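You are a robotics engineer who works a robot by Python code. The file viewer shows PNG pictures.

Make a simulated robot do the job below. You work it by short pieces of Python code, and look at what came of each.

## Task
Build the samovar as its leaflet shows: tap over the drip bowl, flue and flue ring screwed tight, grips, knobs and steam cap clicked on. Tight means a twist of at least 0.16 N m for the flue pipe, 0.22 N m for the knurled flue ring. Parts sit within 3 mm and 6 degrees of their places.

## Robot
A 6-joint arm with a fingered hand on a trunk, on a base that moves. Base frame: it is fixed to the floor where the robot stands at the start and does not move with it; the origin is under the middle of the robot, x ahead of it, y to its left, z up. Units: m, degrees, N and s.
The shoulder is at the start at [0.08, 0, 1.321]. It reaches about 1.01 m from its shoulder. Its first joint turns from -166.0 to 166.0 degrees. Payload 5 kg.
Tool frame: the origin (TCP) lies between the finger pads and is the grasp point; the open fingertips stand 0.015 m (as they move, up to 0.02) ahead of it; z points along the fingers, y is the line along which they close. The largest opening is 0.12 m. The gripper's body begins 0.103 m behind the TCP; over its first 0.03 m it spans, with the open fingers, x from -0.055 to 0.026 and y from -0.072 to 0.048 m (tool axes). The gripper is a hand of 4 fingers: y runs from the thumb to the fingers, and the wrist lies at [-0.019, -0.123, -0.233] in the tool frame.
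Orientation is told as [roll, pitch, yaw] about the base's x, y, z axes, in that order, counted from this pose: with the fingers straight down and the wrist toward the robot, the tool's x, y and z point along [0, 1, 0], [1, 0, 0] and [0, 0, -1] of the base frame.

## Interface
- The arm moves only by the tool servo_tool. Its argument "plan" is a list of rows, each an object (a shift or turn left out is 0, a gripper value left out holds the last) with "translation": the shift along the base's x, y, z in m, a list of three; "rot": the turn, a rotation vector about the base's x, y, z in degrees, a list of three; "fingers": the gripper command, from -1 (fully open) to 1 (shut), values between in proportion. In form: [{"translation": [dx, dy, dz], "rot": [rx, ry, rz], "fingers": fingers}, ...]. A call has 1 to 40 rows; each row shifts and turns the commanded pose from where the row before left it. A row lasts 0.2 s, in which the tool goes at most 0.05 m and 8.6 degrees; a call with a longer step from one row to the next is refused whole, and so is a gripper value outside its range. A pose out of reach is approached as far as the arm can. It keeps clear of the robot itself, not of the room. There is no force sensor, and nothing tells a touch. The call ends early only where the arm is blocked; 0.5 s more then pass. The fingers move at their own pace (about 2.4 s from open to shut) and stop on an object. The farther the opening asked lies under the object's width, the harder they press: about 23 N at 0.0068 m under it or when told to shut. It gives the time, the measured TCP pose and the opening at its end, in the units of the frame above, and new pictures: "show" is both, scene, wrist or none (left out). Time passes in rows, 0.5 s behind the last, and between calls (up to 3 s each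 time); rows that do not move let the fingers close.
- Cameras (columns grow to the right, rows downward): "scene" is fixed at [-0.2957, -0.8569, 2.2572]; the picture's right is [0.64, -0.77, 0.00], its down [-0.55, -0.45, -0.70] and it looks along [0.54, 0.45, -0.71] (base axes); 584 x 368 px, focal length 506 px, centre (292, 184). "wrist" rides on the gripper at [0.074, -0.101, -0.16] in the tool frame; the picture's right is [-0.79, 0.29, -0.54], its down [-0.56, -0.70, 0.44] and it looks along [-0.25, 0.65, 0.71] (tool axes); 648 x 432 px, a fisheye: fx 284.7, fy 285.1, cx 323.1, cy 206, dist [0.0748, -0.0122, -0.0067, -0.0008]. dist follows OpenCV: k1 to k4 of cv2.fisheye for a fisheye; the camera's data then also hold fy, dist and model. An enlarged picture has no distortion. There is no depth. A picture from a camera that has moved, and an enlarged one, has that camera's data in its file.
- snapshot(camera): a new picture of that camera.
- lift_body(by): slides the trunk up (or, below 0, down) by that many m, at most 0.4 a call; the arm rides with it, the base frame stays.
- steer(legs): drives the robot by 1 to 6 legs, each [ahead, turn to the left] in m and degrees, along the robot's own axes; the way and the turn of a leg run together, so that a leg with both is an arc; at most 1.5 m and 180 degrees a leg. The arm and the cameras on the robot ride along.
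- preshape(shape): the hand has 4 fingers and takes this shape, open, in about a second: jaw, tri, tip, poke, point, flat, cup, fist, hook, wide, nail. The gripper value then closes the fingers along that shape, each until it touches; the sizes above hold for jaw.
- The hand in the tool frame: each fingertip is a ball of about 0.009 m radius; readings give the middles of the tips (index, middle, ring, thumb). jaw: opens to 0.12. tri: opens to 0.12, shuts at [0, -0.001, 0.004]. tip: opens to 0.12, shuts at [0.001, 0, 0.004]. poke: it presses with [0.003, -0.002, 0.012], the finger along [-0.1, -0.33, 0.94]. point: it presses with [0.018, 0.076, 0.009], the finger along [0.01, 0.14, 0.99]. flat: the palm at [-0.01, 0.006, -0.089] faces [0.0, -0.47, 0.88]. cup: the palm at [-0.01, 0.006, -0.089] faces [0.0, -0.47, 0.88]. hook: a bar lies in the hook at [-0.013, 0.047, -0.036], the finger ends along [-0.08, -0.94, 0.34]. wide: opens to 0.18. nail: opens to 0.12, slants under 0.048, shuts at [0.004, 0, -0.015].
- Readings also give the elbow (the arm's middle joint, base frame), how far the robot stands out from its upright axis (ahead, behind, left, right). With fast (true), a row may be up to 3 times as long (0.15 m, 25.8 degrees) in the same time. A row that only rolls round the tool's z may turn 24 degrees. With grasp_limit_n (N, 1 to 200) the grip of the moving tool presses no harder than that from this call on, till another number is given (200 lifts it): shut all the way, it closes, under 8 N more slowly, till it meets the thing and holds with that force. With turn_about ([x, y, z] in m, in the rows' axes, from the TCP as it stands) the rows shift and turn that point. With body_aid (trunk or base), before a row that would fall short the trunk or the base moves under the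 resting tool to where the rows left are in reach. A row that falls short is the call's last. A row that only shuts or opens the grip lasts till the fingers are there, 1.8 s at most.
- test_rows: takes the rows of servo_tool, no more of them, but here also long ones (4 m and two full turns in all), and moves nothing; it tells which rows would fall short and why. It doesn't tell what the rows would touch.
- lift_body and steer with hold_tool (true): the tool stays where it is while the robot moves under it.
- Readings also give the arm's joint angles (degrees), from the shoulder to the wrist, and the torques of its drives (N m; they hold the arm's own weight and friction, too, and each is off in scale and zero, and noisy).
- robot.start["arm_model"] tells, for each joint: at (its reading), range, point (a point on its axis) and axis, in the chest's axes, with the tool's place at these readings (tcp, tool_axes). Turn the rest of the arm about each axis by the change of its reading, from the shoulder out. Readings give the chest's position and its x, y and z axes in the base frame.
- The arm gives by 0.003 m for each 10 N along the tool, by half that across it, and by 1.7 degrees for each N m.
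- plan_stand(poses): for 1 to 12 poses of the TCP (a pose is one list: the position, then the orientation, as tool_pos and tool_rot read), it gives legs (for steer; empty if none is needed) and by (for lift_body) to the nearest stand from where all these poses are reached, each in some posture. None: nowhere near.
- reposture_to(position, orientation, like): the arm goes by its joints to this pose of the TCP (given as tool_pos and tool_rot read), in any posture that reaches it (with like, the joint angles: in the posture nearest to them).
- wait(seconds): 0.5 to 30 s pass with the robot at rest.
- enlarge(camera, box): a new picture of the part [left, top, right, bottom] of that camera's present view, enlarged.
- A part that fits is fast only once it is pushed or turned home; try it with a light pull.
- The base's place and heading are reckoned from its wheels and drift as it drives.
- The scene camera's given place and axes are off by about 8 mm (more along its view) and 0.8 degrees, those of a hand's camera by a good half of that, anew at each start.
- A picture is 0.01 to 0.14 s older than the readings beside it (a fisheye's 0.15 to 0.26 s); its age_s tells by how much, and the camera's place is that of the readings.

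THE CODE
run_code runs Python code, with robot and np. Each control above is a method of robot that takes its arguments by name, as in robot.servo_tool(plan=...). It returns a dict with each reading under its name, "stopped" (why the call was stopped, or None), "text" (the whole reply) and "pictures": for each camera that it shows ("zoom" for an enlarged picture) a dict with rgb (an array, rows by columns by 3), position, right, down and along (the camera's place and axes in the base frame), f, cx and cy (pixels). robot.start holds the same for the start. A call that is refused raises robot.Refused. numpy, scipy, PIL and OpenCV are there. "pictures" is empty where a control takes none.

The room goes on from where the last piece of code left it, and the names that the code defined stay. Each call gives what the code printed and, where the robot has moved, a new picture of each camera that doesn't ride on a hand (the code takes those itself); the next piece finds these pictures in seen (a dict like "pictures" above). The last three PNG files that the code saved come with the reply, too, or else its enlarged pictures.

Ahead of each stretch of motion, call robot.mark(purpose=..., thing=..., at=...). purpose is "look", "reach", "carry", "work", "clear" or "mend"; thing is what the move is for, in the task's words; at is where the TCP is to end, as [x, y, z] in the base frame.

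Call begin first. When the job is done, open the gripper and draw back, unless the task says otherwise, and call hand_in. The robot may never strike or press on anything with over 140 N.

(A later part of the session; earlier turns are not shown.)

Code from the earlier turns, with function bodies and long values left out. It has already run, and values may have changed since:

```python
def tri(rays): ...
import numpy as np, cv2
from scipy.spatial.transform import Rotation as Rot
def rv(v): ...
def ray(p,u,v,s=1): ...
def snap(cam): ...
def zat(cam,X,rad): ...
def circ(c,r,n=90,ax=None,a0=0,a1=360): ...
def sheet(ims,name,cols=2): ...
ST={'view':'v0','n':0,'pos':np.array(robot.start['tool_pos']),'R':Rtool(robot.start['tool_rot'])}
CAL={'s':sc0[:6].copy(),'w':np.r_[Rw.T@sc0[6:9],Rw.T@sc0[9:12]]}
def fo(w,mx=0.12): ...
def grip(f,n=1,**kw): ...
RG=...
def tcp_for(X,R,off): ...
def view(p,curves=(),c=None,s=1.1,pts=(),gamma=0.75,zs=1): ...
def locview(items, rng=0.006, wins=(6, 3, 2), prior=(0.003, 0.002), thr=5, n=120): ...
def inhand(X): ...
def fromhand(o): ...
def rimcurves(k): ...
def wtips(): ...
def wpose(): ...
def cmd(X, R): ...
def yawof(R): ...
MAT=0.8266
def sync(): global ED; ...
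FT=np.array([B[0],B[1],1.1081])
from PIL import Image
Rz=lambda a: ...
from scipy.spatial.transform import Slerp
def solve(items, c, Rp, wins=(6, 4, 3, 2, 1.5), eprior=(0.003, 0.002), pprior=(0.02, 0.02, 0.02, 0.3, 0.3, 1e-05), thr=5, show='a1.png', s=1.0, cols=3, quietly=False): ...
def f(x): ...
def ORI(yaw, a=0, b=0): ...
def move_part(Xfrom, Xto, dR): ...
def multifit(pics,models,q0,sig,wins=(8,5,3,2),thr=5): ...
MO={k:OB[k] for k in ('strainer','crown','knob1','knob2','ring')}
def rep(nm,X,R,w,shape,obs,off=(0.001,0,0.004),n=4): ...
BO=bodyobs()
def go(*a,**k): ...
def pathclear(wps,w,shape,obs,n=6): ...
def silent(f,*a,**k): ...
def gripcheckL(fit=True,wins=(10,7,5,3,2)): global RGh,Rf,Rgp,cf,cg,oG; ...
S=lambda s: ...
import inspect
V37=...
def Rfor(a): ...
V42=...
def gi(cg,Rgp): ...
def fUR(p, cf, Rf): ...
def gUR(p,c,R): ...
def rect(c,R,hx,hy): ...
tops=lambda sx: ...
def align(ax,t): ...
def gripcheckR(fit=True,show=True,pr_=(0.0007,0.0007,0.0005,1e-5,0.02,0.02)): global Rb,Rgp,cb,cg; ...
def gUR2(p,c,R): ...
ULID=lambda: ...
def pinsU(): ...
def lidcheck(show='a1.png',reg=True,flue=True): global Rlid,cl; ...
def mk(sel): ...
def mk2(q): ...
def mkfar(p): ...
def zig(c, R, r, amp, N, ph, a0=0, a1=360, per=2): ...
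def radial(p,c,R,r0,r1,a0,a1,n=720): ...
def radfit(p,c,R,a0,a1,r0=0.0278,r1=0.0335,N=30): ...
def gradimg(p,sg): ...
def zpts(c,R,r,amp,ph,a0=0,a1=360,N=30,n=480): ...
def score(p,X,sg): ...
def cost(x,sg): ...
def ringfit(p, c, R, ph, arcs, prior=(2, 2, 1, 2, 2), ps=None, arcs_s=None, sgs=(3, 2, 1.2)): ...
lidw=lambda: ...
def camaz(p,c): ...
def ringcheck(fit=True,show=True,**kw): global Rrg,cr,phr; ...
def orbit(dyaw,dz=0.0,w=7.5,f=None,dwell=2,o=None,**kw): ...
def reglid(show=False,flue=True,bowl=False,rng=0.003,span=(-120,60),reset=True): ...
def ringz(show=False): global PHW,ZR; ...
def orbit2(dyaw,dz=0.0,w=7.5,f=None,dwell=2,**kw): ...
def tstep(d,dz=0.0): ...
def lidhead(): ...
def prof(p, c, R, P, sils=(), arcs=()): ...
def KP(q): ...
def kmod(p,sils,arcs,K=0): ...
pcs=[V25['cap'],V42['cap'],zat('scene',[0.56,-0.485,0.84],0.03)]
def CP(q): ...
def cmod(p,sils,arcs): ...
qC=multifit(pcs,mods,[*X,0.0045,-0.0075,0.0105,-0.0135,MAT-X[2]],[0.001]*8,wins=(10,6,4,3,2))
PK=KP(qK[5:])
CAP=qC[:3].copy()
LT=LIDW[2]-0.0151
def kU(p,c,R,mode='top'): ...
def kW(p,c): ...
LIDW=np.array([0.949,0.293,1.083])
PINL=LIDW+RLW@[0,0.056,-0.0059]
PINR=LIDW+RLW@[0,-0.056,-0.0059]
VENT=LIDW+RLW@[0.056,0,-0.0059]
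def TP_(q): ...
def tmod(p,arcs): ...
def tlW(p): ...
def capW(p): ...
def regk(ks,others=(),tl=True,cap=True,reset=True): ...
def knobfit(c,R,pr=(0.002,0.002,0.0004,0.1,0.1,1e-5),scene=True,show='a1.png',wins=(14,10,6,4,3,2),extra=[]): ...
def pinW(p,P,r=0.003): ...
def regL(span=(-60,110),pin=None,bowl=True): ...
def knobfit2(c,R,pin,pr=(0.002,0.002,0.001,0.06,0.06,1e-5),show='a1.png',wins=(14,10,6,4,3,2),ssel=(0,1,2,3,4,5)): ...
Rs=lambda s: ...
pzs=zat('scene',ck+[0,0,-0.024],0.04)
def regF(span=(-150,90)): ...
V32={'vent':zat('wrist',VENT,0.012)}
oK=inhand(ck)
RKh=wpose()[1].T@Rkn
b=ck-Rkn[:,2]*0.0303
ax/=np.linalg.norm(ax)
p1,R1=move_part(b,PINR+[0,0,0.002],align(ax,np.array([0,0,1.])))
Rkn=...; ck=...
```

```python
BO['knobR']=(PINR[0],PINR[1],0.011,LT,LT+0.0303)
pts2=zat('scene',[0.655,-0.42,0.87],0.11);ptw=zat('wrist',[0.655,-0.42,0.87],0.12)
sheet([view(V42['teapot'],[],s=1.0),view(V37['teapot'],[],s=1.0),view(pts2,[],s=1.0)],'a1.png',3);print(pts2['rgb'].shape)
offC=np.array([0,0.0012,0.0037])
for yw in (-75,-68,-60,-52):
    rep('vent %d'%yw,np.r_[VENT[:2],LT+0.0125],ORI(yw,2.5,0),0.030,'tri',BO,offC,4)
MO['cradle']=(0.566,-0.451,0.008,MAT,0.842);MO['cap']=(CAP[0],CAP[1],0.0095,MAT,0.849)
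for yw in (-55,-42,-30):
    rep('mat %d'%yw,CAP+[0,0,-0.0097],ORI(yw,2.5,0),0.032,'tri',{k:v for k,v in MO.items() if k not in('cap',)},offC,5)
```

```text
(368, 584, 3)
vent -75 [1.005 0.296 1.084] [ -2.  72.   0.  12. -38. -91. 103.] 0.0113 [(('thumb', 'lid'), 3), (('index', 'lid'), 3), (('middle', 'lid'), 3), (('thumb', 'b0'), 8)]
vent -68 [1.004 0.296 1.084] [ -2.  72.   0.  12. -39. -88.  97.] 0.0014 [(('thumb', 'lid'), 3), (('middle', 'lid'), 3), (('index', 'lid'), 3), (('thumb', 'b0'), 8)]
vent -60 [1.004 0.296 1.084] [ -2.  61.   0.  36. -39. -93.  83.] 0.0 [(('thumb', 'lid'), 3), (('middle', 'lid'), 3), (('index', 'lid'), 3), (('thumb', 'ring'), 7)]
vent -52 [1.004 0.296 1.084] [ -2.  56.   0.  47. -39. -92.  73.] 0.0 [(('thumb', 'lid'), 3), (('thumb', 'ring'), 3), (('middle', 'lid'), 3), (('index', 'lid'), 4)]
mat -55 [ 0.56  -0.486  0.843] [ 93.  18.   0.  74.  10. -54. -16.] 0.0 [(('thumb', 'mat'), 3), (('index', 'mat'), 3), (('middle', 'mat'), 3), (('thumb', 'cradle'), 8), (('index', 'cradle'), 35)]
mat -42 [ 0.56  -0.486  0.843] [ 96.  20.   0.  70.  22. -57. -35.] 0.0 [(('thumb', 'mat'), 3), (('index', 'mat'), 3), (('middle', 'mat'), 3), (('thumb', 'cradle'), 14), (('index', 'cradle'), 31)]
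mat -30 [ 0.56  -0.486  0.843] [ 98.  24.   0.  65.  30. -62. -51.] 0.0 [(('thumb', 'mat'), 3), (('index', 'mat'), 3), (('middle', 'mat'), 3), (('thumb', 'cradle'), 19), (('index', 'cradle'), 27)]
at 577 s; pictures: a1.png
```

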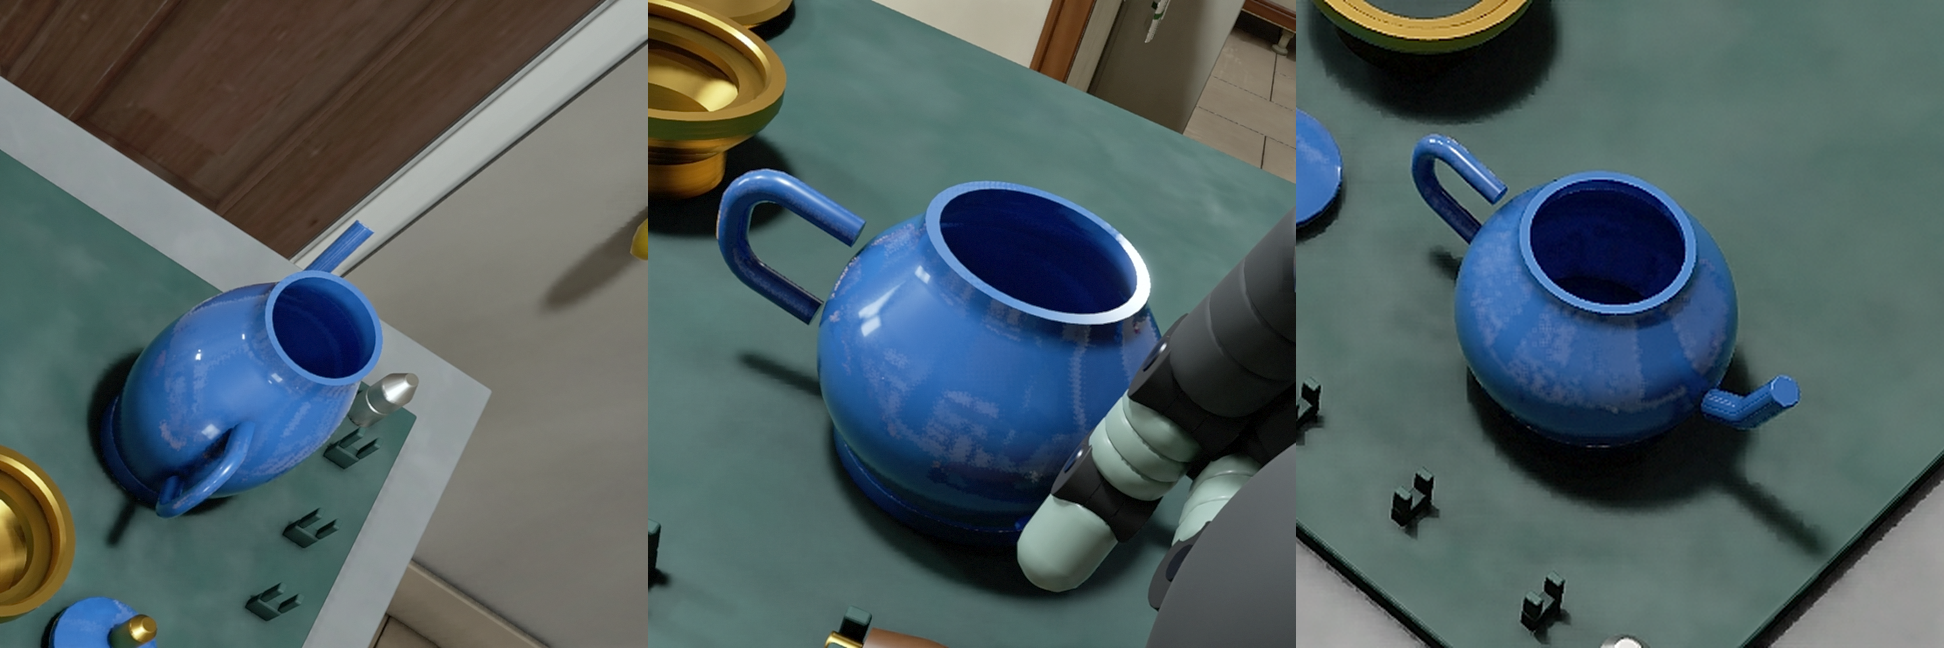

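```python
sray=lambda p,x,y: ray(p,108+x*368/648,y*368/648)
SP,e=tri([ray(V42['teapot'],365,229),sray(pts2,1785-1296,391)]);print('spout tip',SP,e,np.degrees(np.arctan2(*(RG['teapot'][:2]-SP[:2])[[1,0]]))-90)
MO['spout']=(SP[0],SP[1],0.007,0.85,SP[2]+0.003);MO['spout2']=(SP[0]*0.8+0.2*0.6605,SP[1]*0.8-0.2*0.4077,0.009,0.845,SP[2]-0.01)
robot.mark(purpose='clear',thing='knob',at=[float(x) for x in wpose()[0]+[0,0,0.04]])
r=go((ST['cp']+[0,0,-0.002],ST['cR'],None,0.003),dwell=0)
r=grip(fo(0.033))
Rk=ORI(-42,2.5,0);ED=np.array([0.0025,0.002,-0.001]);pgk=tcp_for(CAP+[0,0,-0.0097],Rk,offC);ph=cmd(pgk+[0,0,0.024],Rk)
c0=ST['cp'].copy();Rc0=ST['cR'].copy();sl=Slerp([0,1],Rot.from_matrix([Rc0,Rk]));Rs=lambda s:sl(s).as_matrix()
WP=[(c0+[0,0,0.024],Rc0,None,0.016),(c0+[-0.012,-0.02,0.04],Rc0,None,0.03),(np.array([0.85,0.07,1.10]),Rs(0.2),None),(np.array([0.61,-0.36,0.98]),Rs(0.8),None),(ph+[0.003,0.015,0.03],Rk,None,0.035),(ph,Rk,None,0.016)]
pathclear(WP,0.033,'tri',{**MO,**BO})
robot.mark(purpose='reach',thing='steam cap',at=[float(x) for x in pgk])
r=go(*WP,dwell=3)
CAL[ST['view']]=np.r_[0.002,0.001,-0.003,0,0,0]
pw=snap('wrist');Image.fromarray(pw['rgb']).resize((1296,864)).save('a2.png')
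def regc(cap=True):
    CAL[ST['view']]=np.r_[0.002,0.001,-0.003,0,0,0]
    it=[(zat('wrist',RG['teapot'][:3],0.042),rimcurves('teapot'))]
    if cap: p=zat('wrist',CAP+[0,0,-0.01],0.022);it.append((p,capW(p)))
    silent(locview,it,rng=0.003);locview(it,rng=0.0003,wins=(5,3,2));return it
it=regc();sync()
sheet([view(p,c,s=1.3,pts=wtips()) for p,c in it],'a1.png',2)
```

```text
spout tip [ 0.6511 -0.4846  0.893 ] [0.00043634097046752043, 0.0004363409704674998] -6.98157644359631
[v1136] t=577.3 pos [0.9507, 0.2318, 1.0961] rot [1.5, -0.7, -14.1] open 0.0114 | dev mm [0.1 0.2 1.9] deg [ 0.   0.1 -0. ] | q [8.4, 35.2, 0.0, 90.2, -17.0, -91.0, 25.3] tq [-0.85, 25.17, -1.59, 11.6, -0.04, 2.23, 0.32]  
[v1137] t=578.9 pos [0.9511, 0.2319, 1.0961] rot [1.5, -0.7, -14.1] open 0.0341 | dev mm [0.5 0.3 1.9] deg [ 0.   0.1 -0. ] | q [8.4, 35.2, 0.0, 90.2, -17.0, -91.0, 25.3] tq [-0.96, 23.01, -1.35, 10.7, -0.35, 1.39, 0.07]  
[0.951 0.232 1.118] (('thumb', 'knobR'), 3) q6 -94 q4 91 err 0.0
[0.939 0.212 1.134] (('thumb', 'knobR'), 14) q6 -97 q4 93 err 0.0
[0.85 0.07 1.1 ] (('index', 'knobR'), 35) q6 -101 q4 101 err 0.0
[ 0.61 -0.36  0.98] (('middle', 'tp6'), 65) q6 -99 q4 107 err 0.0
[ 0.56  -0.473  0.898] (('index', 'tp6'), 26) q6 -79 q4 83 err 0.0
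[ 0.557 -0.488  0.868] (('thumb', 'cap'), 13) q6 -65 q4 75 err 0.0
[v1138] t=585.8 pos [0.5589, -0.4893, 0.8694] rot [-0.3, -2.6, -41.8] open 0.0341 | dev mm [ 1.5 -1.4  1.5] deg [-0.3  0.1  0.2] | q [95.9, 20.2, 0.0, 75.2, 20.6, -61.1, -33.8] tq [-1.47, 18.03, -0.47, 12.2, 0.74, 1.37, 0.05]  
view v1138 mm [ 3.   1.5 -2.1] deg [ 0.05 -0.03  0.05] +- [0.1 0.1 0.1] [119, 120, 12, 0, 19, 17, 3]
ED [ 3.2 -0.6 -2. ]
at 586 s; pictures: scene, a2.png, a1.png
```

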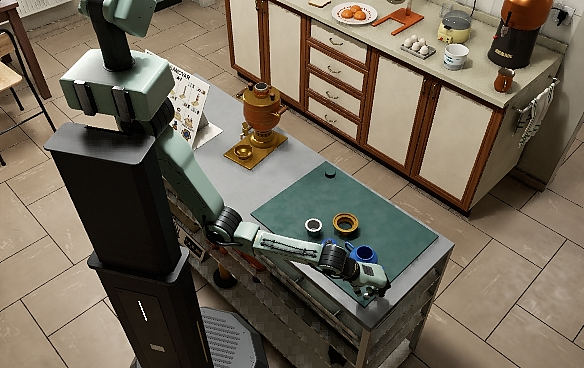

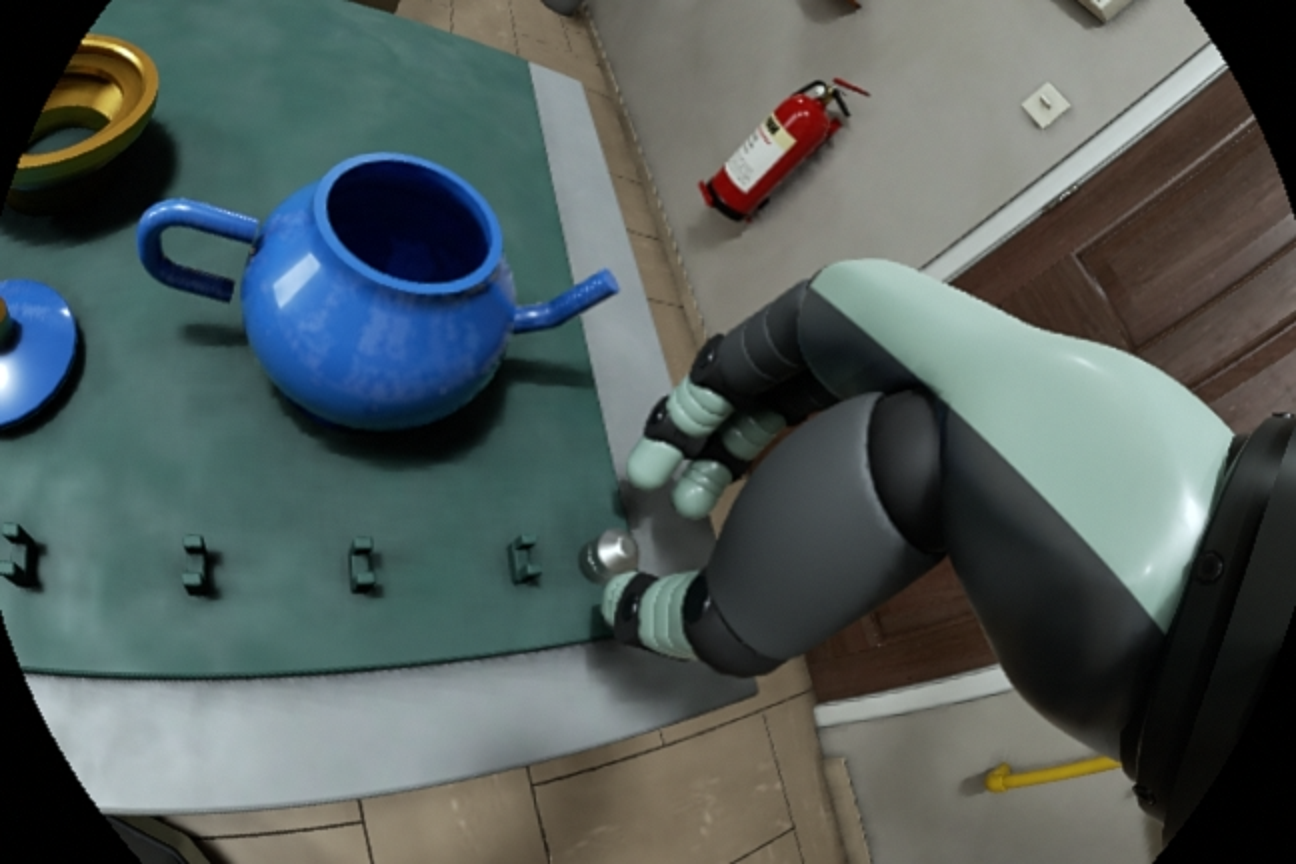

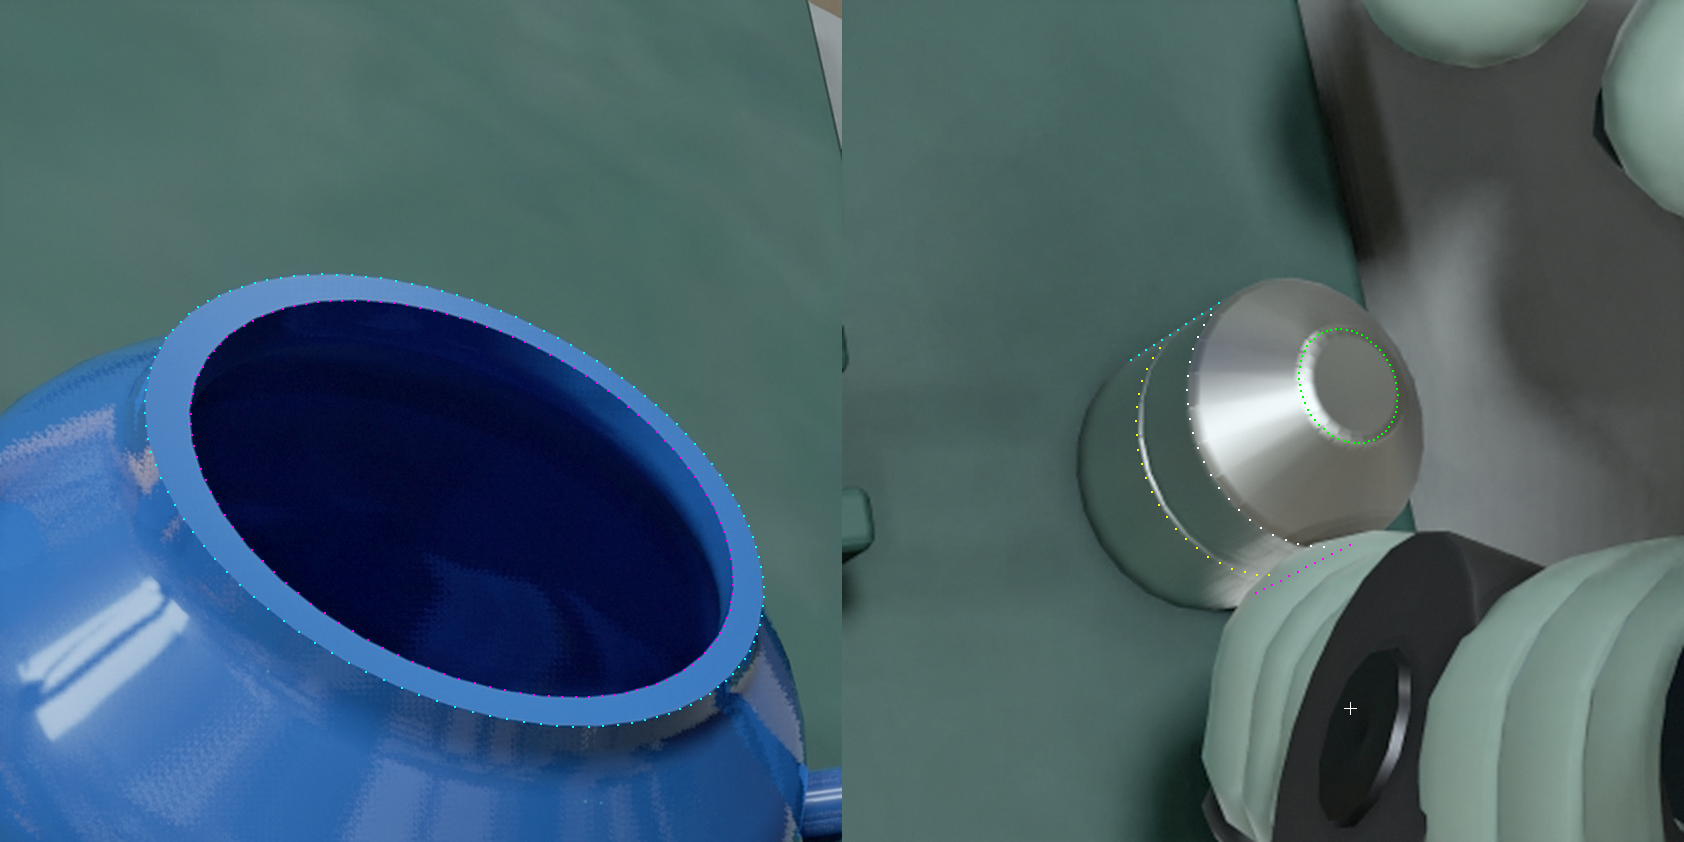

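```python
V38={'teapot':zat('wrist',[0.66,-0.41,0.865],0.095),'cap':it[1][0]}
A_C=[(0,0,359),(1,-70,40),(1,110,250),(2,-70,40),(3,-70,40)]
pics=[pcs[0],pcs[2],V38['cap']];mods=[cmod(pcs[0],[(1,2),(2,3)],[(0,0,359),(1,-70,70),(2,-70,70),(3,-60,60)]),cmod(pcs[2],[(1,3)],[(0,0,359),(1,-70,70),(1,120,240)]),cmod(V38['cap'],[(1,3)],A_C)]
qC=multifit(pics,mods,qC,[0.0005]*8,wins=(6,4,3,2),thr=3);CAP=qC[:3].copy();PC=CP(qC[3:])
def capW(p): return [CAP+u for u in prof(p,CAP,np.eye(3),PC,[(1,3)],A_C)]
pgk=tcp_for(CAP+[0,0,-0.0097],Rk,offC)
ED=np.array([0.003,-0.0003,-0.0014]);pc_=cmd(pgk,Rk)
r=go((pc_+[0,0,0.009],Rk,fo(0.031),0.014),(pc_,Rk,None,0.007),dwell=2)
it=regc();e_=wpose()[0]-pgk;print(e_*1e3,inhand(CAP+[0,0,-0.0097]))
t_=wtips()[[0,1,3]];print('r',np.hypot(*(t_-CAP)[:,:2].T),'z',t_[:,2])
sheet([view(p,c,s=1.3,pts=wtips()) for p,c in it],'a1.png',2)
```

```text
[ 0.561  -0.4869  0.8488  0.0039 -0.0054  0.0094 -0.0125 -0.0221] +- [0.03 0.06 0.06 0.04 0.08 0.03 0.08 0.09] [163, 123, 111]
[v1139] t=587.3 pos [0.5589, -0.4858, 0.8474] rot [-0.3, -2.5, -41.9] open 0.032 | dev mm [ 1.9 -0.1  3.3] deg [-0.2  0.2  0.1] | q [95.8, 20.0, 0.0, 71.6, 21.3, -57.5, -35.3] tq [-0.76, 18.26, -1.59, 11.72, 0.96, 1.33, 0.01]  
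view v1139 mm [ 1.4  0.8 -3. ] deg [ 0.08 -0.16 -0.05] +- [0.1 0.1 0.1] [112, 120, 1, 2, 15, 4, 3, 18, 15]
[-0.3142 -0.1274 -0.3547] [0.0003 0.0014 0.0034]
r [0.0258 0.0266 0.0256] z [0.8392 0.8383 0.8384]
at 587 s; pictures: scene, a1.png
```

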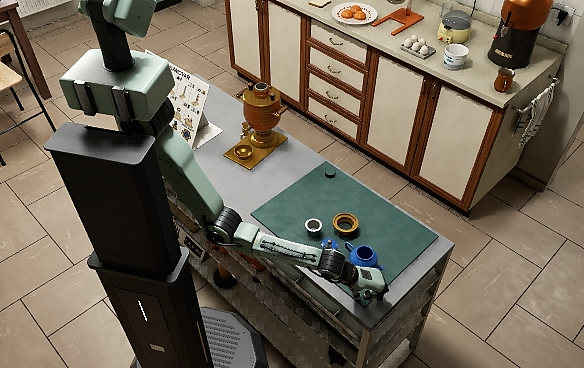

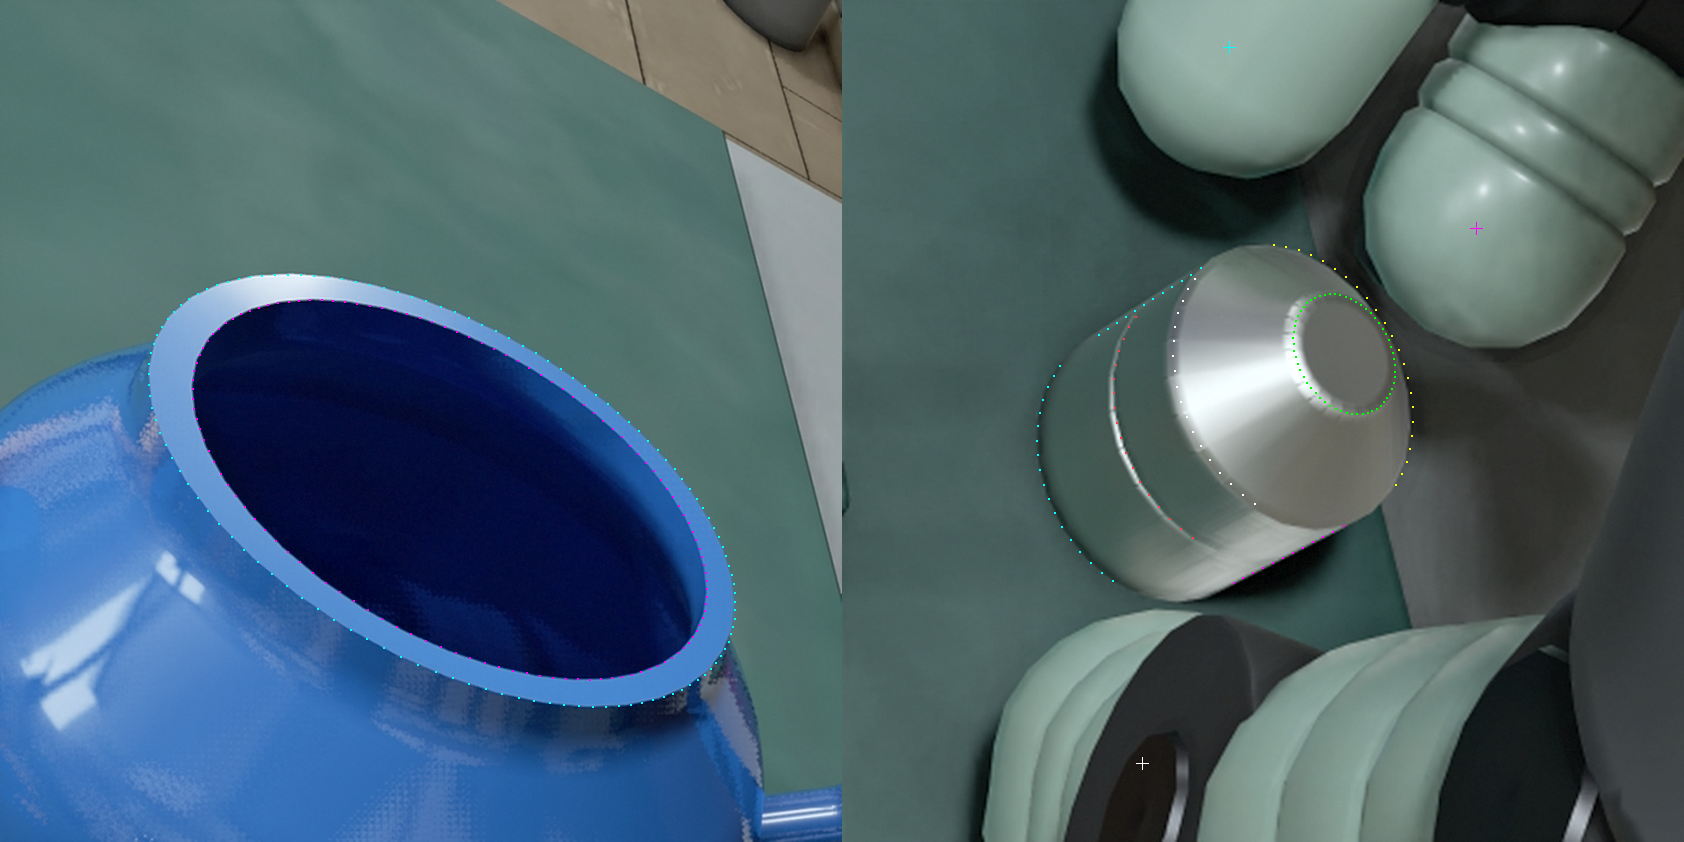

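```python
r=grip(1,grasp_limit_n=6);r=grip(1,grasp_limit_n=9);print(r['fingertips'])
it=regc(cap=False)
def capfit(c,R,pr=(0.0015,0.0015,0.0002,0.06,0.06,1e-5),scene=None,show='a1.png',wins=(12,8,5,4,3,2),vent=False):
    pz=zat('wrist',c+R[:,2]*-0.013,0.024);pzs=zat('scene',c+R[:,2]*-0.013,0.03)
    for k in range(2):
        Lw=prof(pz,c,R,PC,[(1,3)],[(0,0,359),(1,-70,20),(1,110,170),(2,-70,10),(3,-80,0)]);Lw=[Lw[0][5:]]+Lw[2:]
        Ls=prof(pzs,c,R,PC,[(1,3)],[(0,0,359),(1,-60,60),(3,-60,60)])
        its=[(pz,Lw,[])]+([(pzs,[Ls[i] for i in scene],[])] if scene else [])
        c,R=solve(its,c,R,wins=wins if k==0 else (4,3,2),eprior=(1e-6,1e-6),pprior=pr,thr=3,show=None,quietly=True)
    b=c-R[:,2]*0.0221;print('top',c,'base-vent mm',((b-VENT)*1e3).round(1),'gap to lid',round((b[2]-LT)*1e3,1),'tilt',np.degrees(R[:2,2]).round(2),'in hand',inhand(c))
    vc=lambda p:[circ(np.r_[VENT[:2],LT],0.006,40),circ(VENT,0.003,30)] if vent else []
    if show: sheet([view(p,[c+u@R.T for u in L]+vc(p),s=1.3,gamma=0.6) for p,L in ((pz,Lw),(pzs,Ls))],show,2)
    return c,R
cc,Rcp=capfit(fromhand([0.001,-0.0005,-0.0062])*[1,1,0]+[0,0,CAP[2]],np.eye(3));print((cc-CAP)*1e3)
```

```text
[v1140] t=588.8 pos [0.5589, -0.4857, 0.8475] rot [-0.3, -2.6, -42.0] open 0.0102 | dev mm [1.9 0.  3.4] deg [-0.3  0.1 -0. ] | q [95.8, 20.0, 0.0, 71.6, 21.3, -57.6, -35.3] tq [-0.02, 16.85, -1.46, 11.98, 1.08, 1.38, -0.01]  
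[v1141] t=589.5 pos [0.559, -0.4858, 0.8475] rot [-0.3, -2.6, -42.0] open 0.0085 | dev mm [ 2.  -0.1  3.4] deg [-0.3  0.1 -0. ] | q [95.8, 20.0, 0.0, 71.6, 21.4, -57.5, -35.3] tq [-0.61, 17.49, -1.49, 12.1, 0.83, 1.24, -0.05]  
[[0.0106, 0.0114, 0.0049], [-0.0122, 0.0119, 0.0056], [-0.0331, -0.0072, -0.0736], [-0.0003, -0.0171, 0.0027]]
view v1141 mm [ 1.7  1.1 -2.6] deg [ 0.    0.01 -0.  ] +- [0.3 0.2 0.3] [119, 120]
top [ 0.5593 -0.4862  0.8488] base-vent mm [-442.9 -782.  -250.2] gap to lid -241.0 tilt [-7.25  2.15] in hand [-0.0008  0.     -0.0059]
[-1.7033  0.7613 -0.0531]
at 590 s; pictures: scene, a1.png
```

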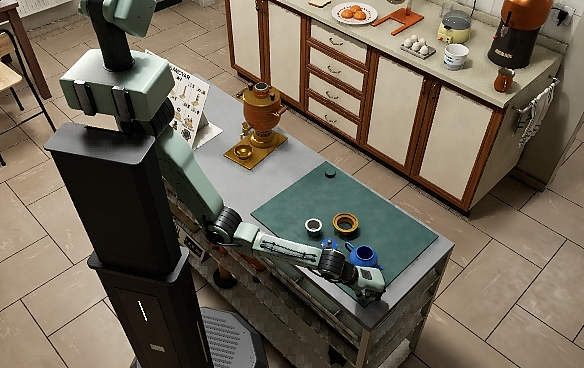

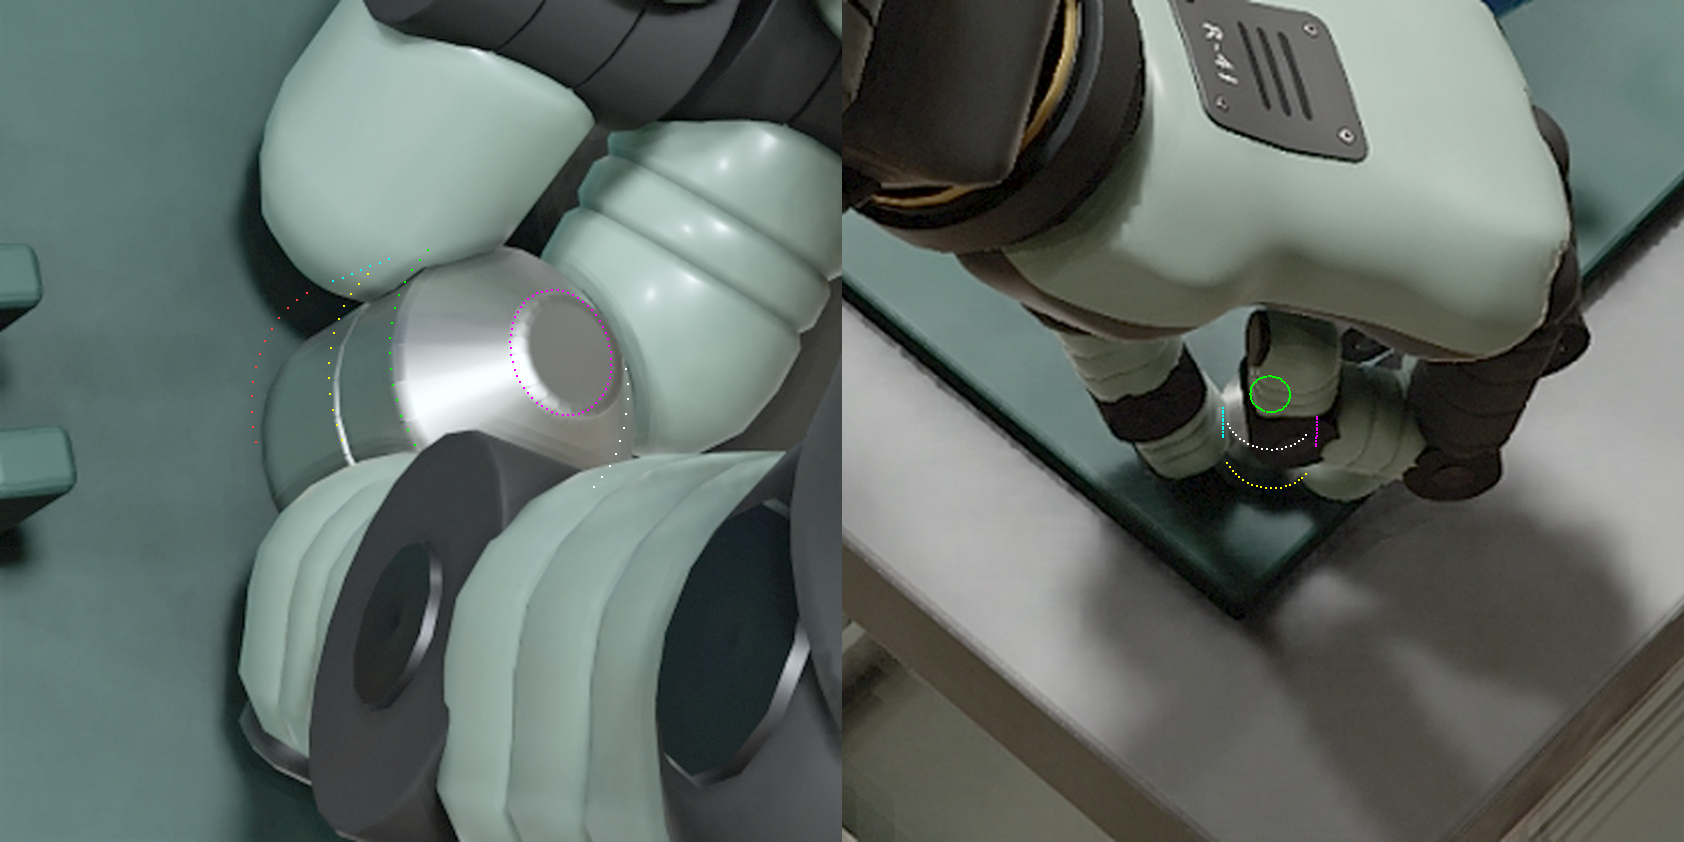

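```python
def coarse(p,Lf,c,R,rng=0.0025,st=0.00025,sg=2.5):
    U=np.vstack(Lf);best=(-1,None)
    for dx in np.arange(-rng,rng+1e-9,st):
        for dy in np.arange(-rng,rng+1e-9,st):
            s=score(p,c+[dx,dy,0]+U@R.T,sg)
            if s>best[0]: best=(s,c+[dx,dy,0])
    return best[1]
def capL(pz,c,R):
    Lw=prof(pz,c,R,PC,[(1,3)],[(0,0,359),(1,-70,20),(1,110,170),(2,-70,10),(3,-80,0)]);return [Lw[0][5:]]+Lw[2:]
c_=fromhand([0,-0.0005,-0.0062])*[1,1,0]+[0,0,CAP[2]];pz=zat('wrist',c_+[0,0,-0.013],0.024)
c_=coarse(pz,capL(pz,c_,np.eye(3)),c_,np.eye(3));print((c_-CAP)*1e3)
cc,Rcp=capfit(c_,np.eye(3),wins=(5,4,3,2),pr=(0.001,0.001,0.0002,0.04,0.04,1e-5));print((cc-CAP)*1e3)
```

```text
[-1.828  -0.2539  0.    ]
top [ 0.559  -0.4875  0.8485] base-vent mm [-445.8 -781.6 -250.7] gap to lid -241.5 tilt [-0.22 -2.14] in hand [-0.002   0.0007 -0.0055]
[-1.9371 -0.5584 -0.3518]
at 590 s; pictures: a1.png
```

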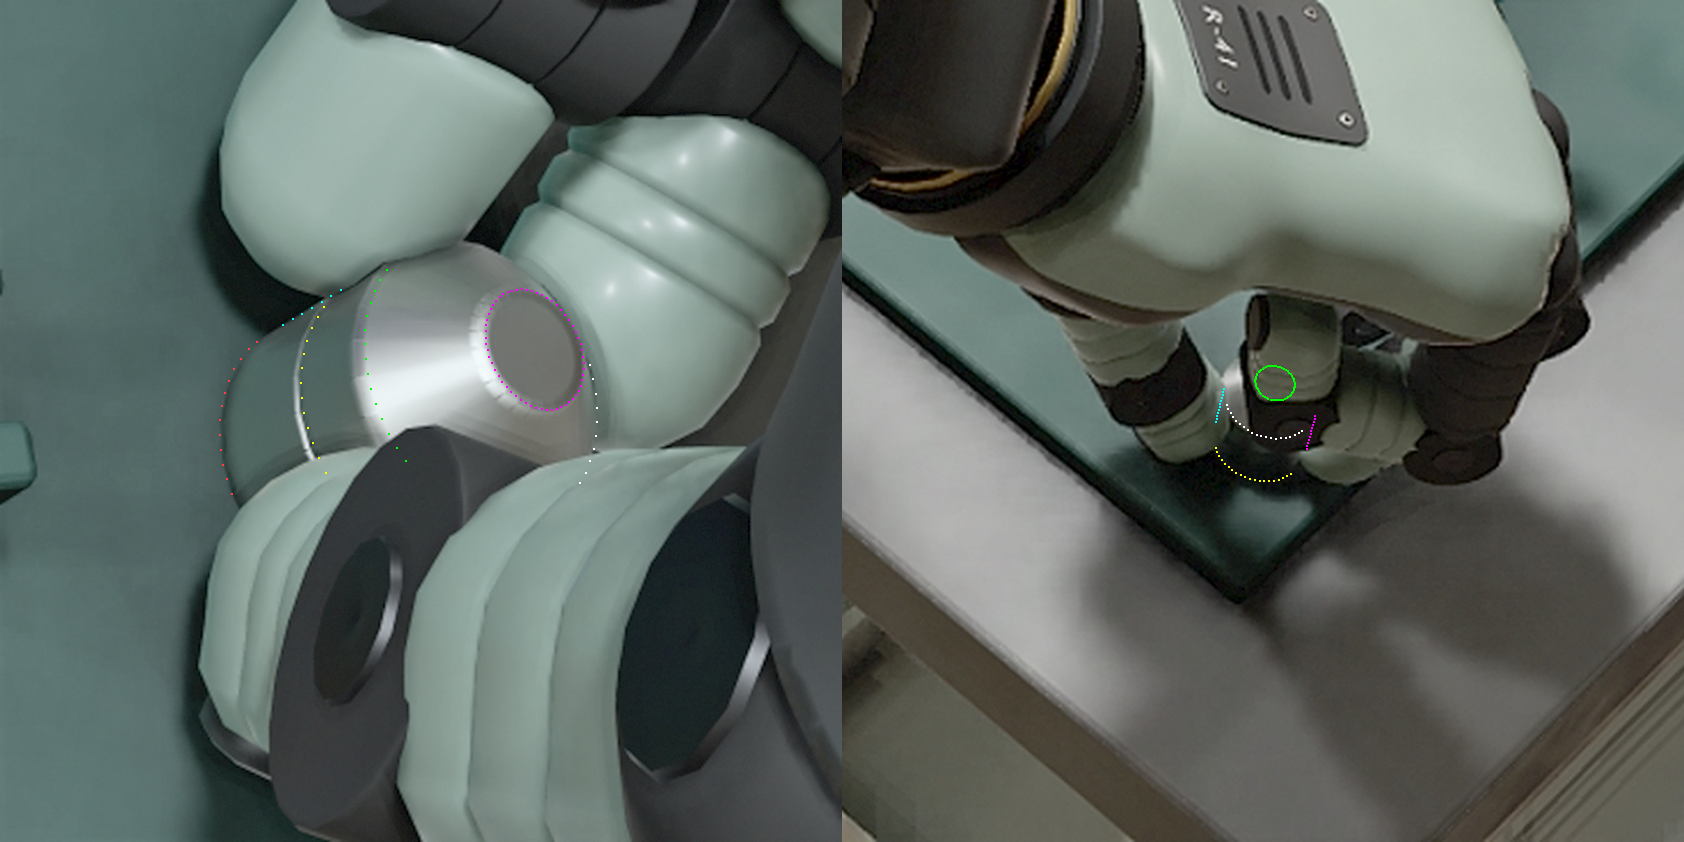

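```python
Rcp=rv(np.radians([1.0,0,0]));cc=np.array([0.5591,-0.4873,0.8488]);oC=inhand(cc);RCh=wpose()[1].T@Rcp;print(oC,Rcp[:,2])
Rt=Rz(-60-yawof(ST['cR']))@align(Rcp[:,2],np.array([0,0,1.]))@ST['cR'];ED_=np.array([0.002,0.005,-0.0015])
Xh=VENT+[0,0,0.007+0.0221];ph=Xh-Rt@oC-ED_
c0=ST['cp'].copy();Rc0=ST['cR'].copy();sl=Slerp([0,1],Rot.from_matrix([Rc0,Rt]));Rs=lambda s:sl(s).as_matrix()
WP=[(c0+[0,0,0.012],Rc0,None,0.012),(c0+[0,0.008,0.07],Rc0,None,0.03),(np.array([0.62,-0.37,0.995]),Rs(0.1),None),(np.array([0.86,0.0,1.11]),Rs(0.5),None),(np.array([0.99,0.21,1.145]),Rs(0.9),None),(ph+[0.004,-0.012,0.033],Rt,None,0.025),(ph+[0.001,0,0.015],Rt,None,0.015),(ph,Rt,None,0.01)]
MO.pop('cap',None);ED=ED_.copy()
pathclear(WP,0.009,'tri',{**MO,**BO})
```

```text
[-0.0018  0.0007 -0.0058] [ 0.     -0.0175  0.9998]
[ 0.557 -0.486  0.856] (('index', 'mat'), 5) q6 -59 q4 71 err 0.0
[ 0.557 -0.478  0.914] (('thumb', 'cradle'), 18) q6 -69 q4 76 err 0.0
[ 0.62  -0.37   0.995] (('index', 'tp6'), 41) q6 -82 q4 90 err 0.0
[0.86 0.   1.11] (('middle', 'th3'), 116) q6 -106 q4 109 err 0.0
[0.99  0.21  1.145] (('thumb', 'knobR'), 39) q6 -107 q4 64 err 0.0
[1.008 0.279 1.135] (('thumb', 'flue'), 26) q6 -103 q4 43 err 0.0
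[1.005 0.291 1.117] (('thumb', 'ring'), 18) q6 -98 q4 39 err 0.0
[1.004 0.291 1.102] (('thumb', 'ring'), 13) q6 -97 q4 38 err 0.0
at 590 s; pictures: none, as the robot has not moved
```

```python
robot.mark(purpose='carry',thing='steam cap',at=[float(x) for x in np.r_[VENT[:2],LT+0.0165]])
r=go(*WP,dwell=3);print(r['fingertips'])
def regV():
    CAL[ST['view']]=np.r_[0.0013,0.005,-0.0032,0,0,0]
    pL=zat('wrist',LIDW+[0,0,-0.015],0.09);a=camaz(pL,LIDW)
    it=[(pL,[circ(LIDW+[0,0,-0.0151],0.0721,160,a0=a-60,a1=a+120),circ(LIDW+[0,0,-0.0182],0.0751,120,a0=a-60,a1=a+90)])]
    pk=zat('wrist',np.r_[PINL[:2],LT+0.02],0.025);KL=np.r_[PINL[:2],LT+0.0304]
    it.append((pk,[KL+u for u in prof(pk,KL,np.eye(3),PK,[(1,2)],[(0,0,359),(1,110,250),(2,-70,70)])]))
    silent(locview,it,rng=0.003)
    it.append((zat('wrist',FT,0.035),[circ(FT,0.0224,90,a0=a-60,a1=a+160)]));locview(it,rng=0.0003,wins=(4,3,2));return it
it=regV()
pw=snap('wrist');Image.fromarray(pw['rgb']).resize((1296,864)).save('a2.png')
cc=fromhand(oC);Rcp=wpose()[1]@RCh
pz=zat('wrist',cc+[0,0,-0.022],0.03);pzs=zat('scene',cc+[0,0,-0.022],0.04)
sheet([view(p,c,s=1.0) for p,c in it]+[view(p,[cc+u@Rcp.T for u in prof(p,cc,Rcp,PC,[(1,3)],[(0,0,359),(3,-80,80)])]+pinW(p,VENT,0.006),s=1.0) for p in (pz,pzs)]+[view(V32['vent'],pinW(V32['vent'],VENT,0.006),s=1.0)],'a1.png',3)
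```

```text
[v1142] t=597.5 pos [1.0075, 0.2893, 1.1043] rot [-0.9, -3.4, -59.8] open 0.0075 | dev mm [ 3.3 -1.8  2.5] deg [-0.3  0.   0.2] | q [-1.9, 62.1, 0.0, 36.9, -40.5, -95.2, 80.9] tq [0.44, 29.74, -0.76, 11.45, -1.4, 0.31, 0.02]  
[[0.0106, 0.0114, 0.0049], [-0.0122, 0.0119, 0.0056], [-0.0331, -0.0064, -0.0778], [0.0001, -0.017, 0.0041]]
Traceback (most recent call last):
  File "code273", line 11, in <module>
    it=regV()
  File "code273", line 9, in regV
    silent(locview,it,rng=0.003)
    ~~~~~~^^^^^^^^^^^^^^^^^^^^^^
  File "code171", line 2, in silent
    with contextlib.redirect_stdout(io.StringIO()): return f(*a,**k)
                                                           ~^^^^^^^^
  File "code271", line 5, in coarse
    s=score(p,c+[dx,dy,0]+U@R.T,sg)
              ~^~~~~~~~~~
TypeError: unsupported operand type(s) for +: 'int' and 'list'
at 598 s; pictures: scene, 1698_zoom.png, 1699_zoom.png
```

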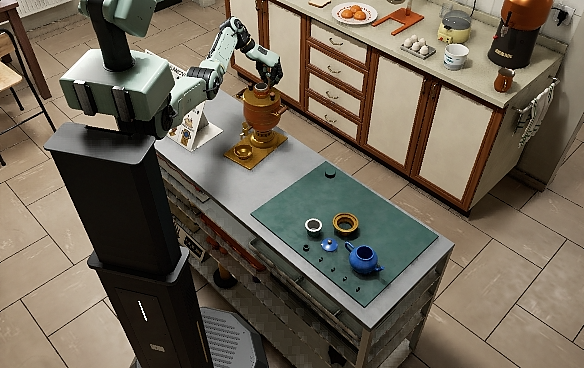

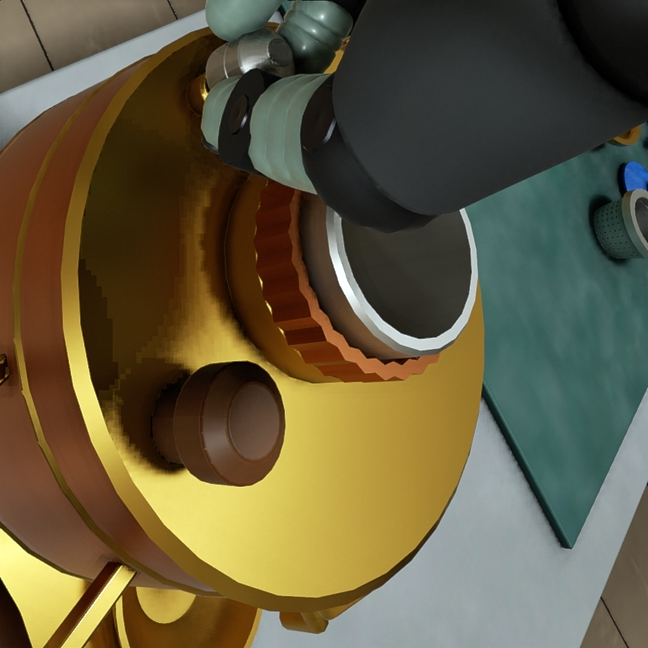

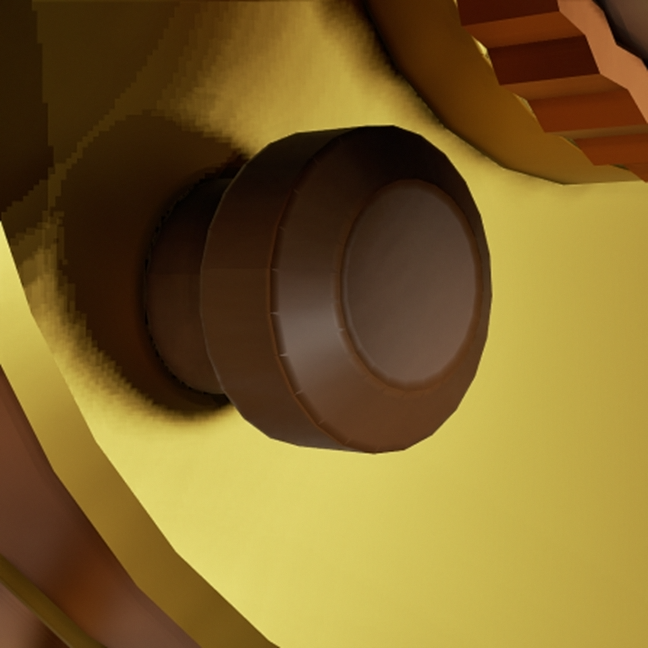

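```python
import linecache, gc
exec(''.join(linecache.cache['code14'][2][6:18]))
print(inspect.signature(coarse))
it=regV()
pw=snap('wrist');Image.fromarray(pw['rgb']).resize((1296,864)).save('a2.png')
cc=fromhand(oC);Rcp=wpose()[1]@RCh
pz=zat('wrist',cc+[0,0,-0.022],0.03);pzs=zat('scene',cc+[0,0,-0.022],0.04)
sheet([view(p,c,s=1.0) for p,c in it]+[view(p,[cc+u@Rcp.T for u in prof(p,cc,Rcp,PC,[(1,3)],[(0,0,359),(3,-80,80)])]+pinW(p,VENT,0.006),s=1.0) for p in (pz,pzs)]+[view(V32['vent'],pinW(V32['vent'],VENT,0.006),s=1.0)],'a1.png',3)
```

```text
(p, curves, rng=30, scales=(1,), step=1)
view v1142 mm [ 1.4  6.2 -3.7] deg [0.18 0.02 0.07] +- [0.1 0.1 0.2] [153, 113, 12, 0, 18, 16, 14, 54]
at 598 s; pictures: a2.png, a1.png
```

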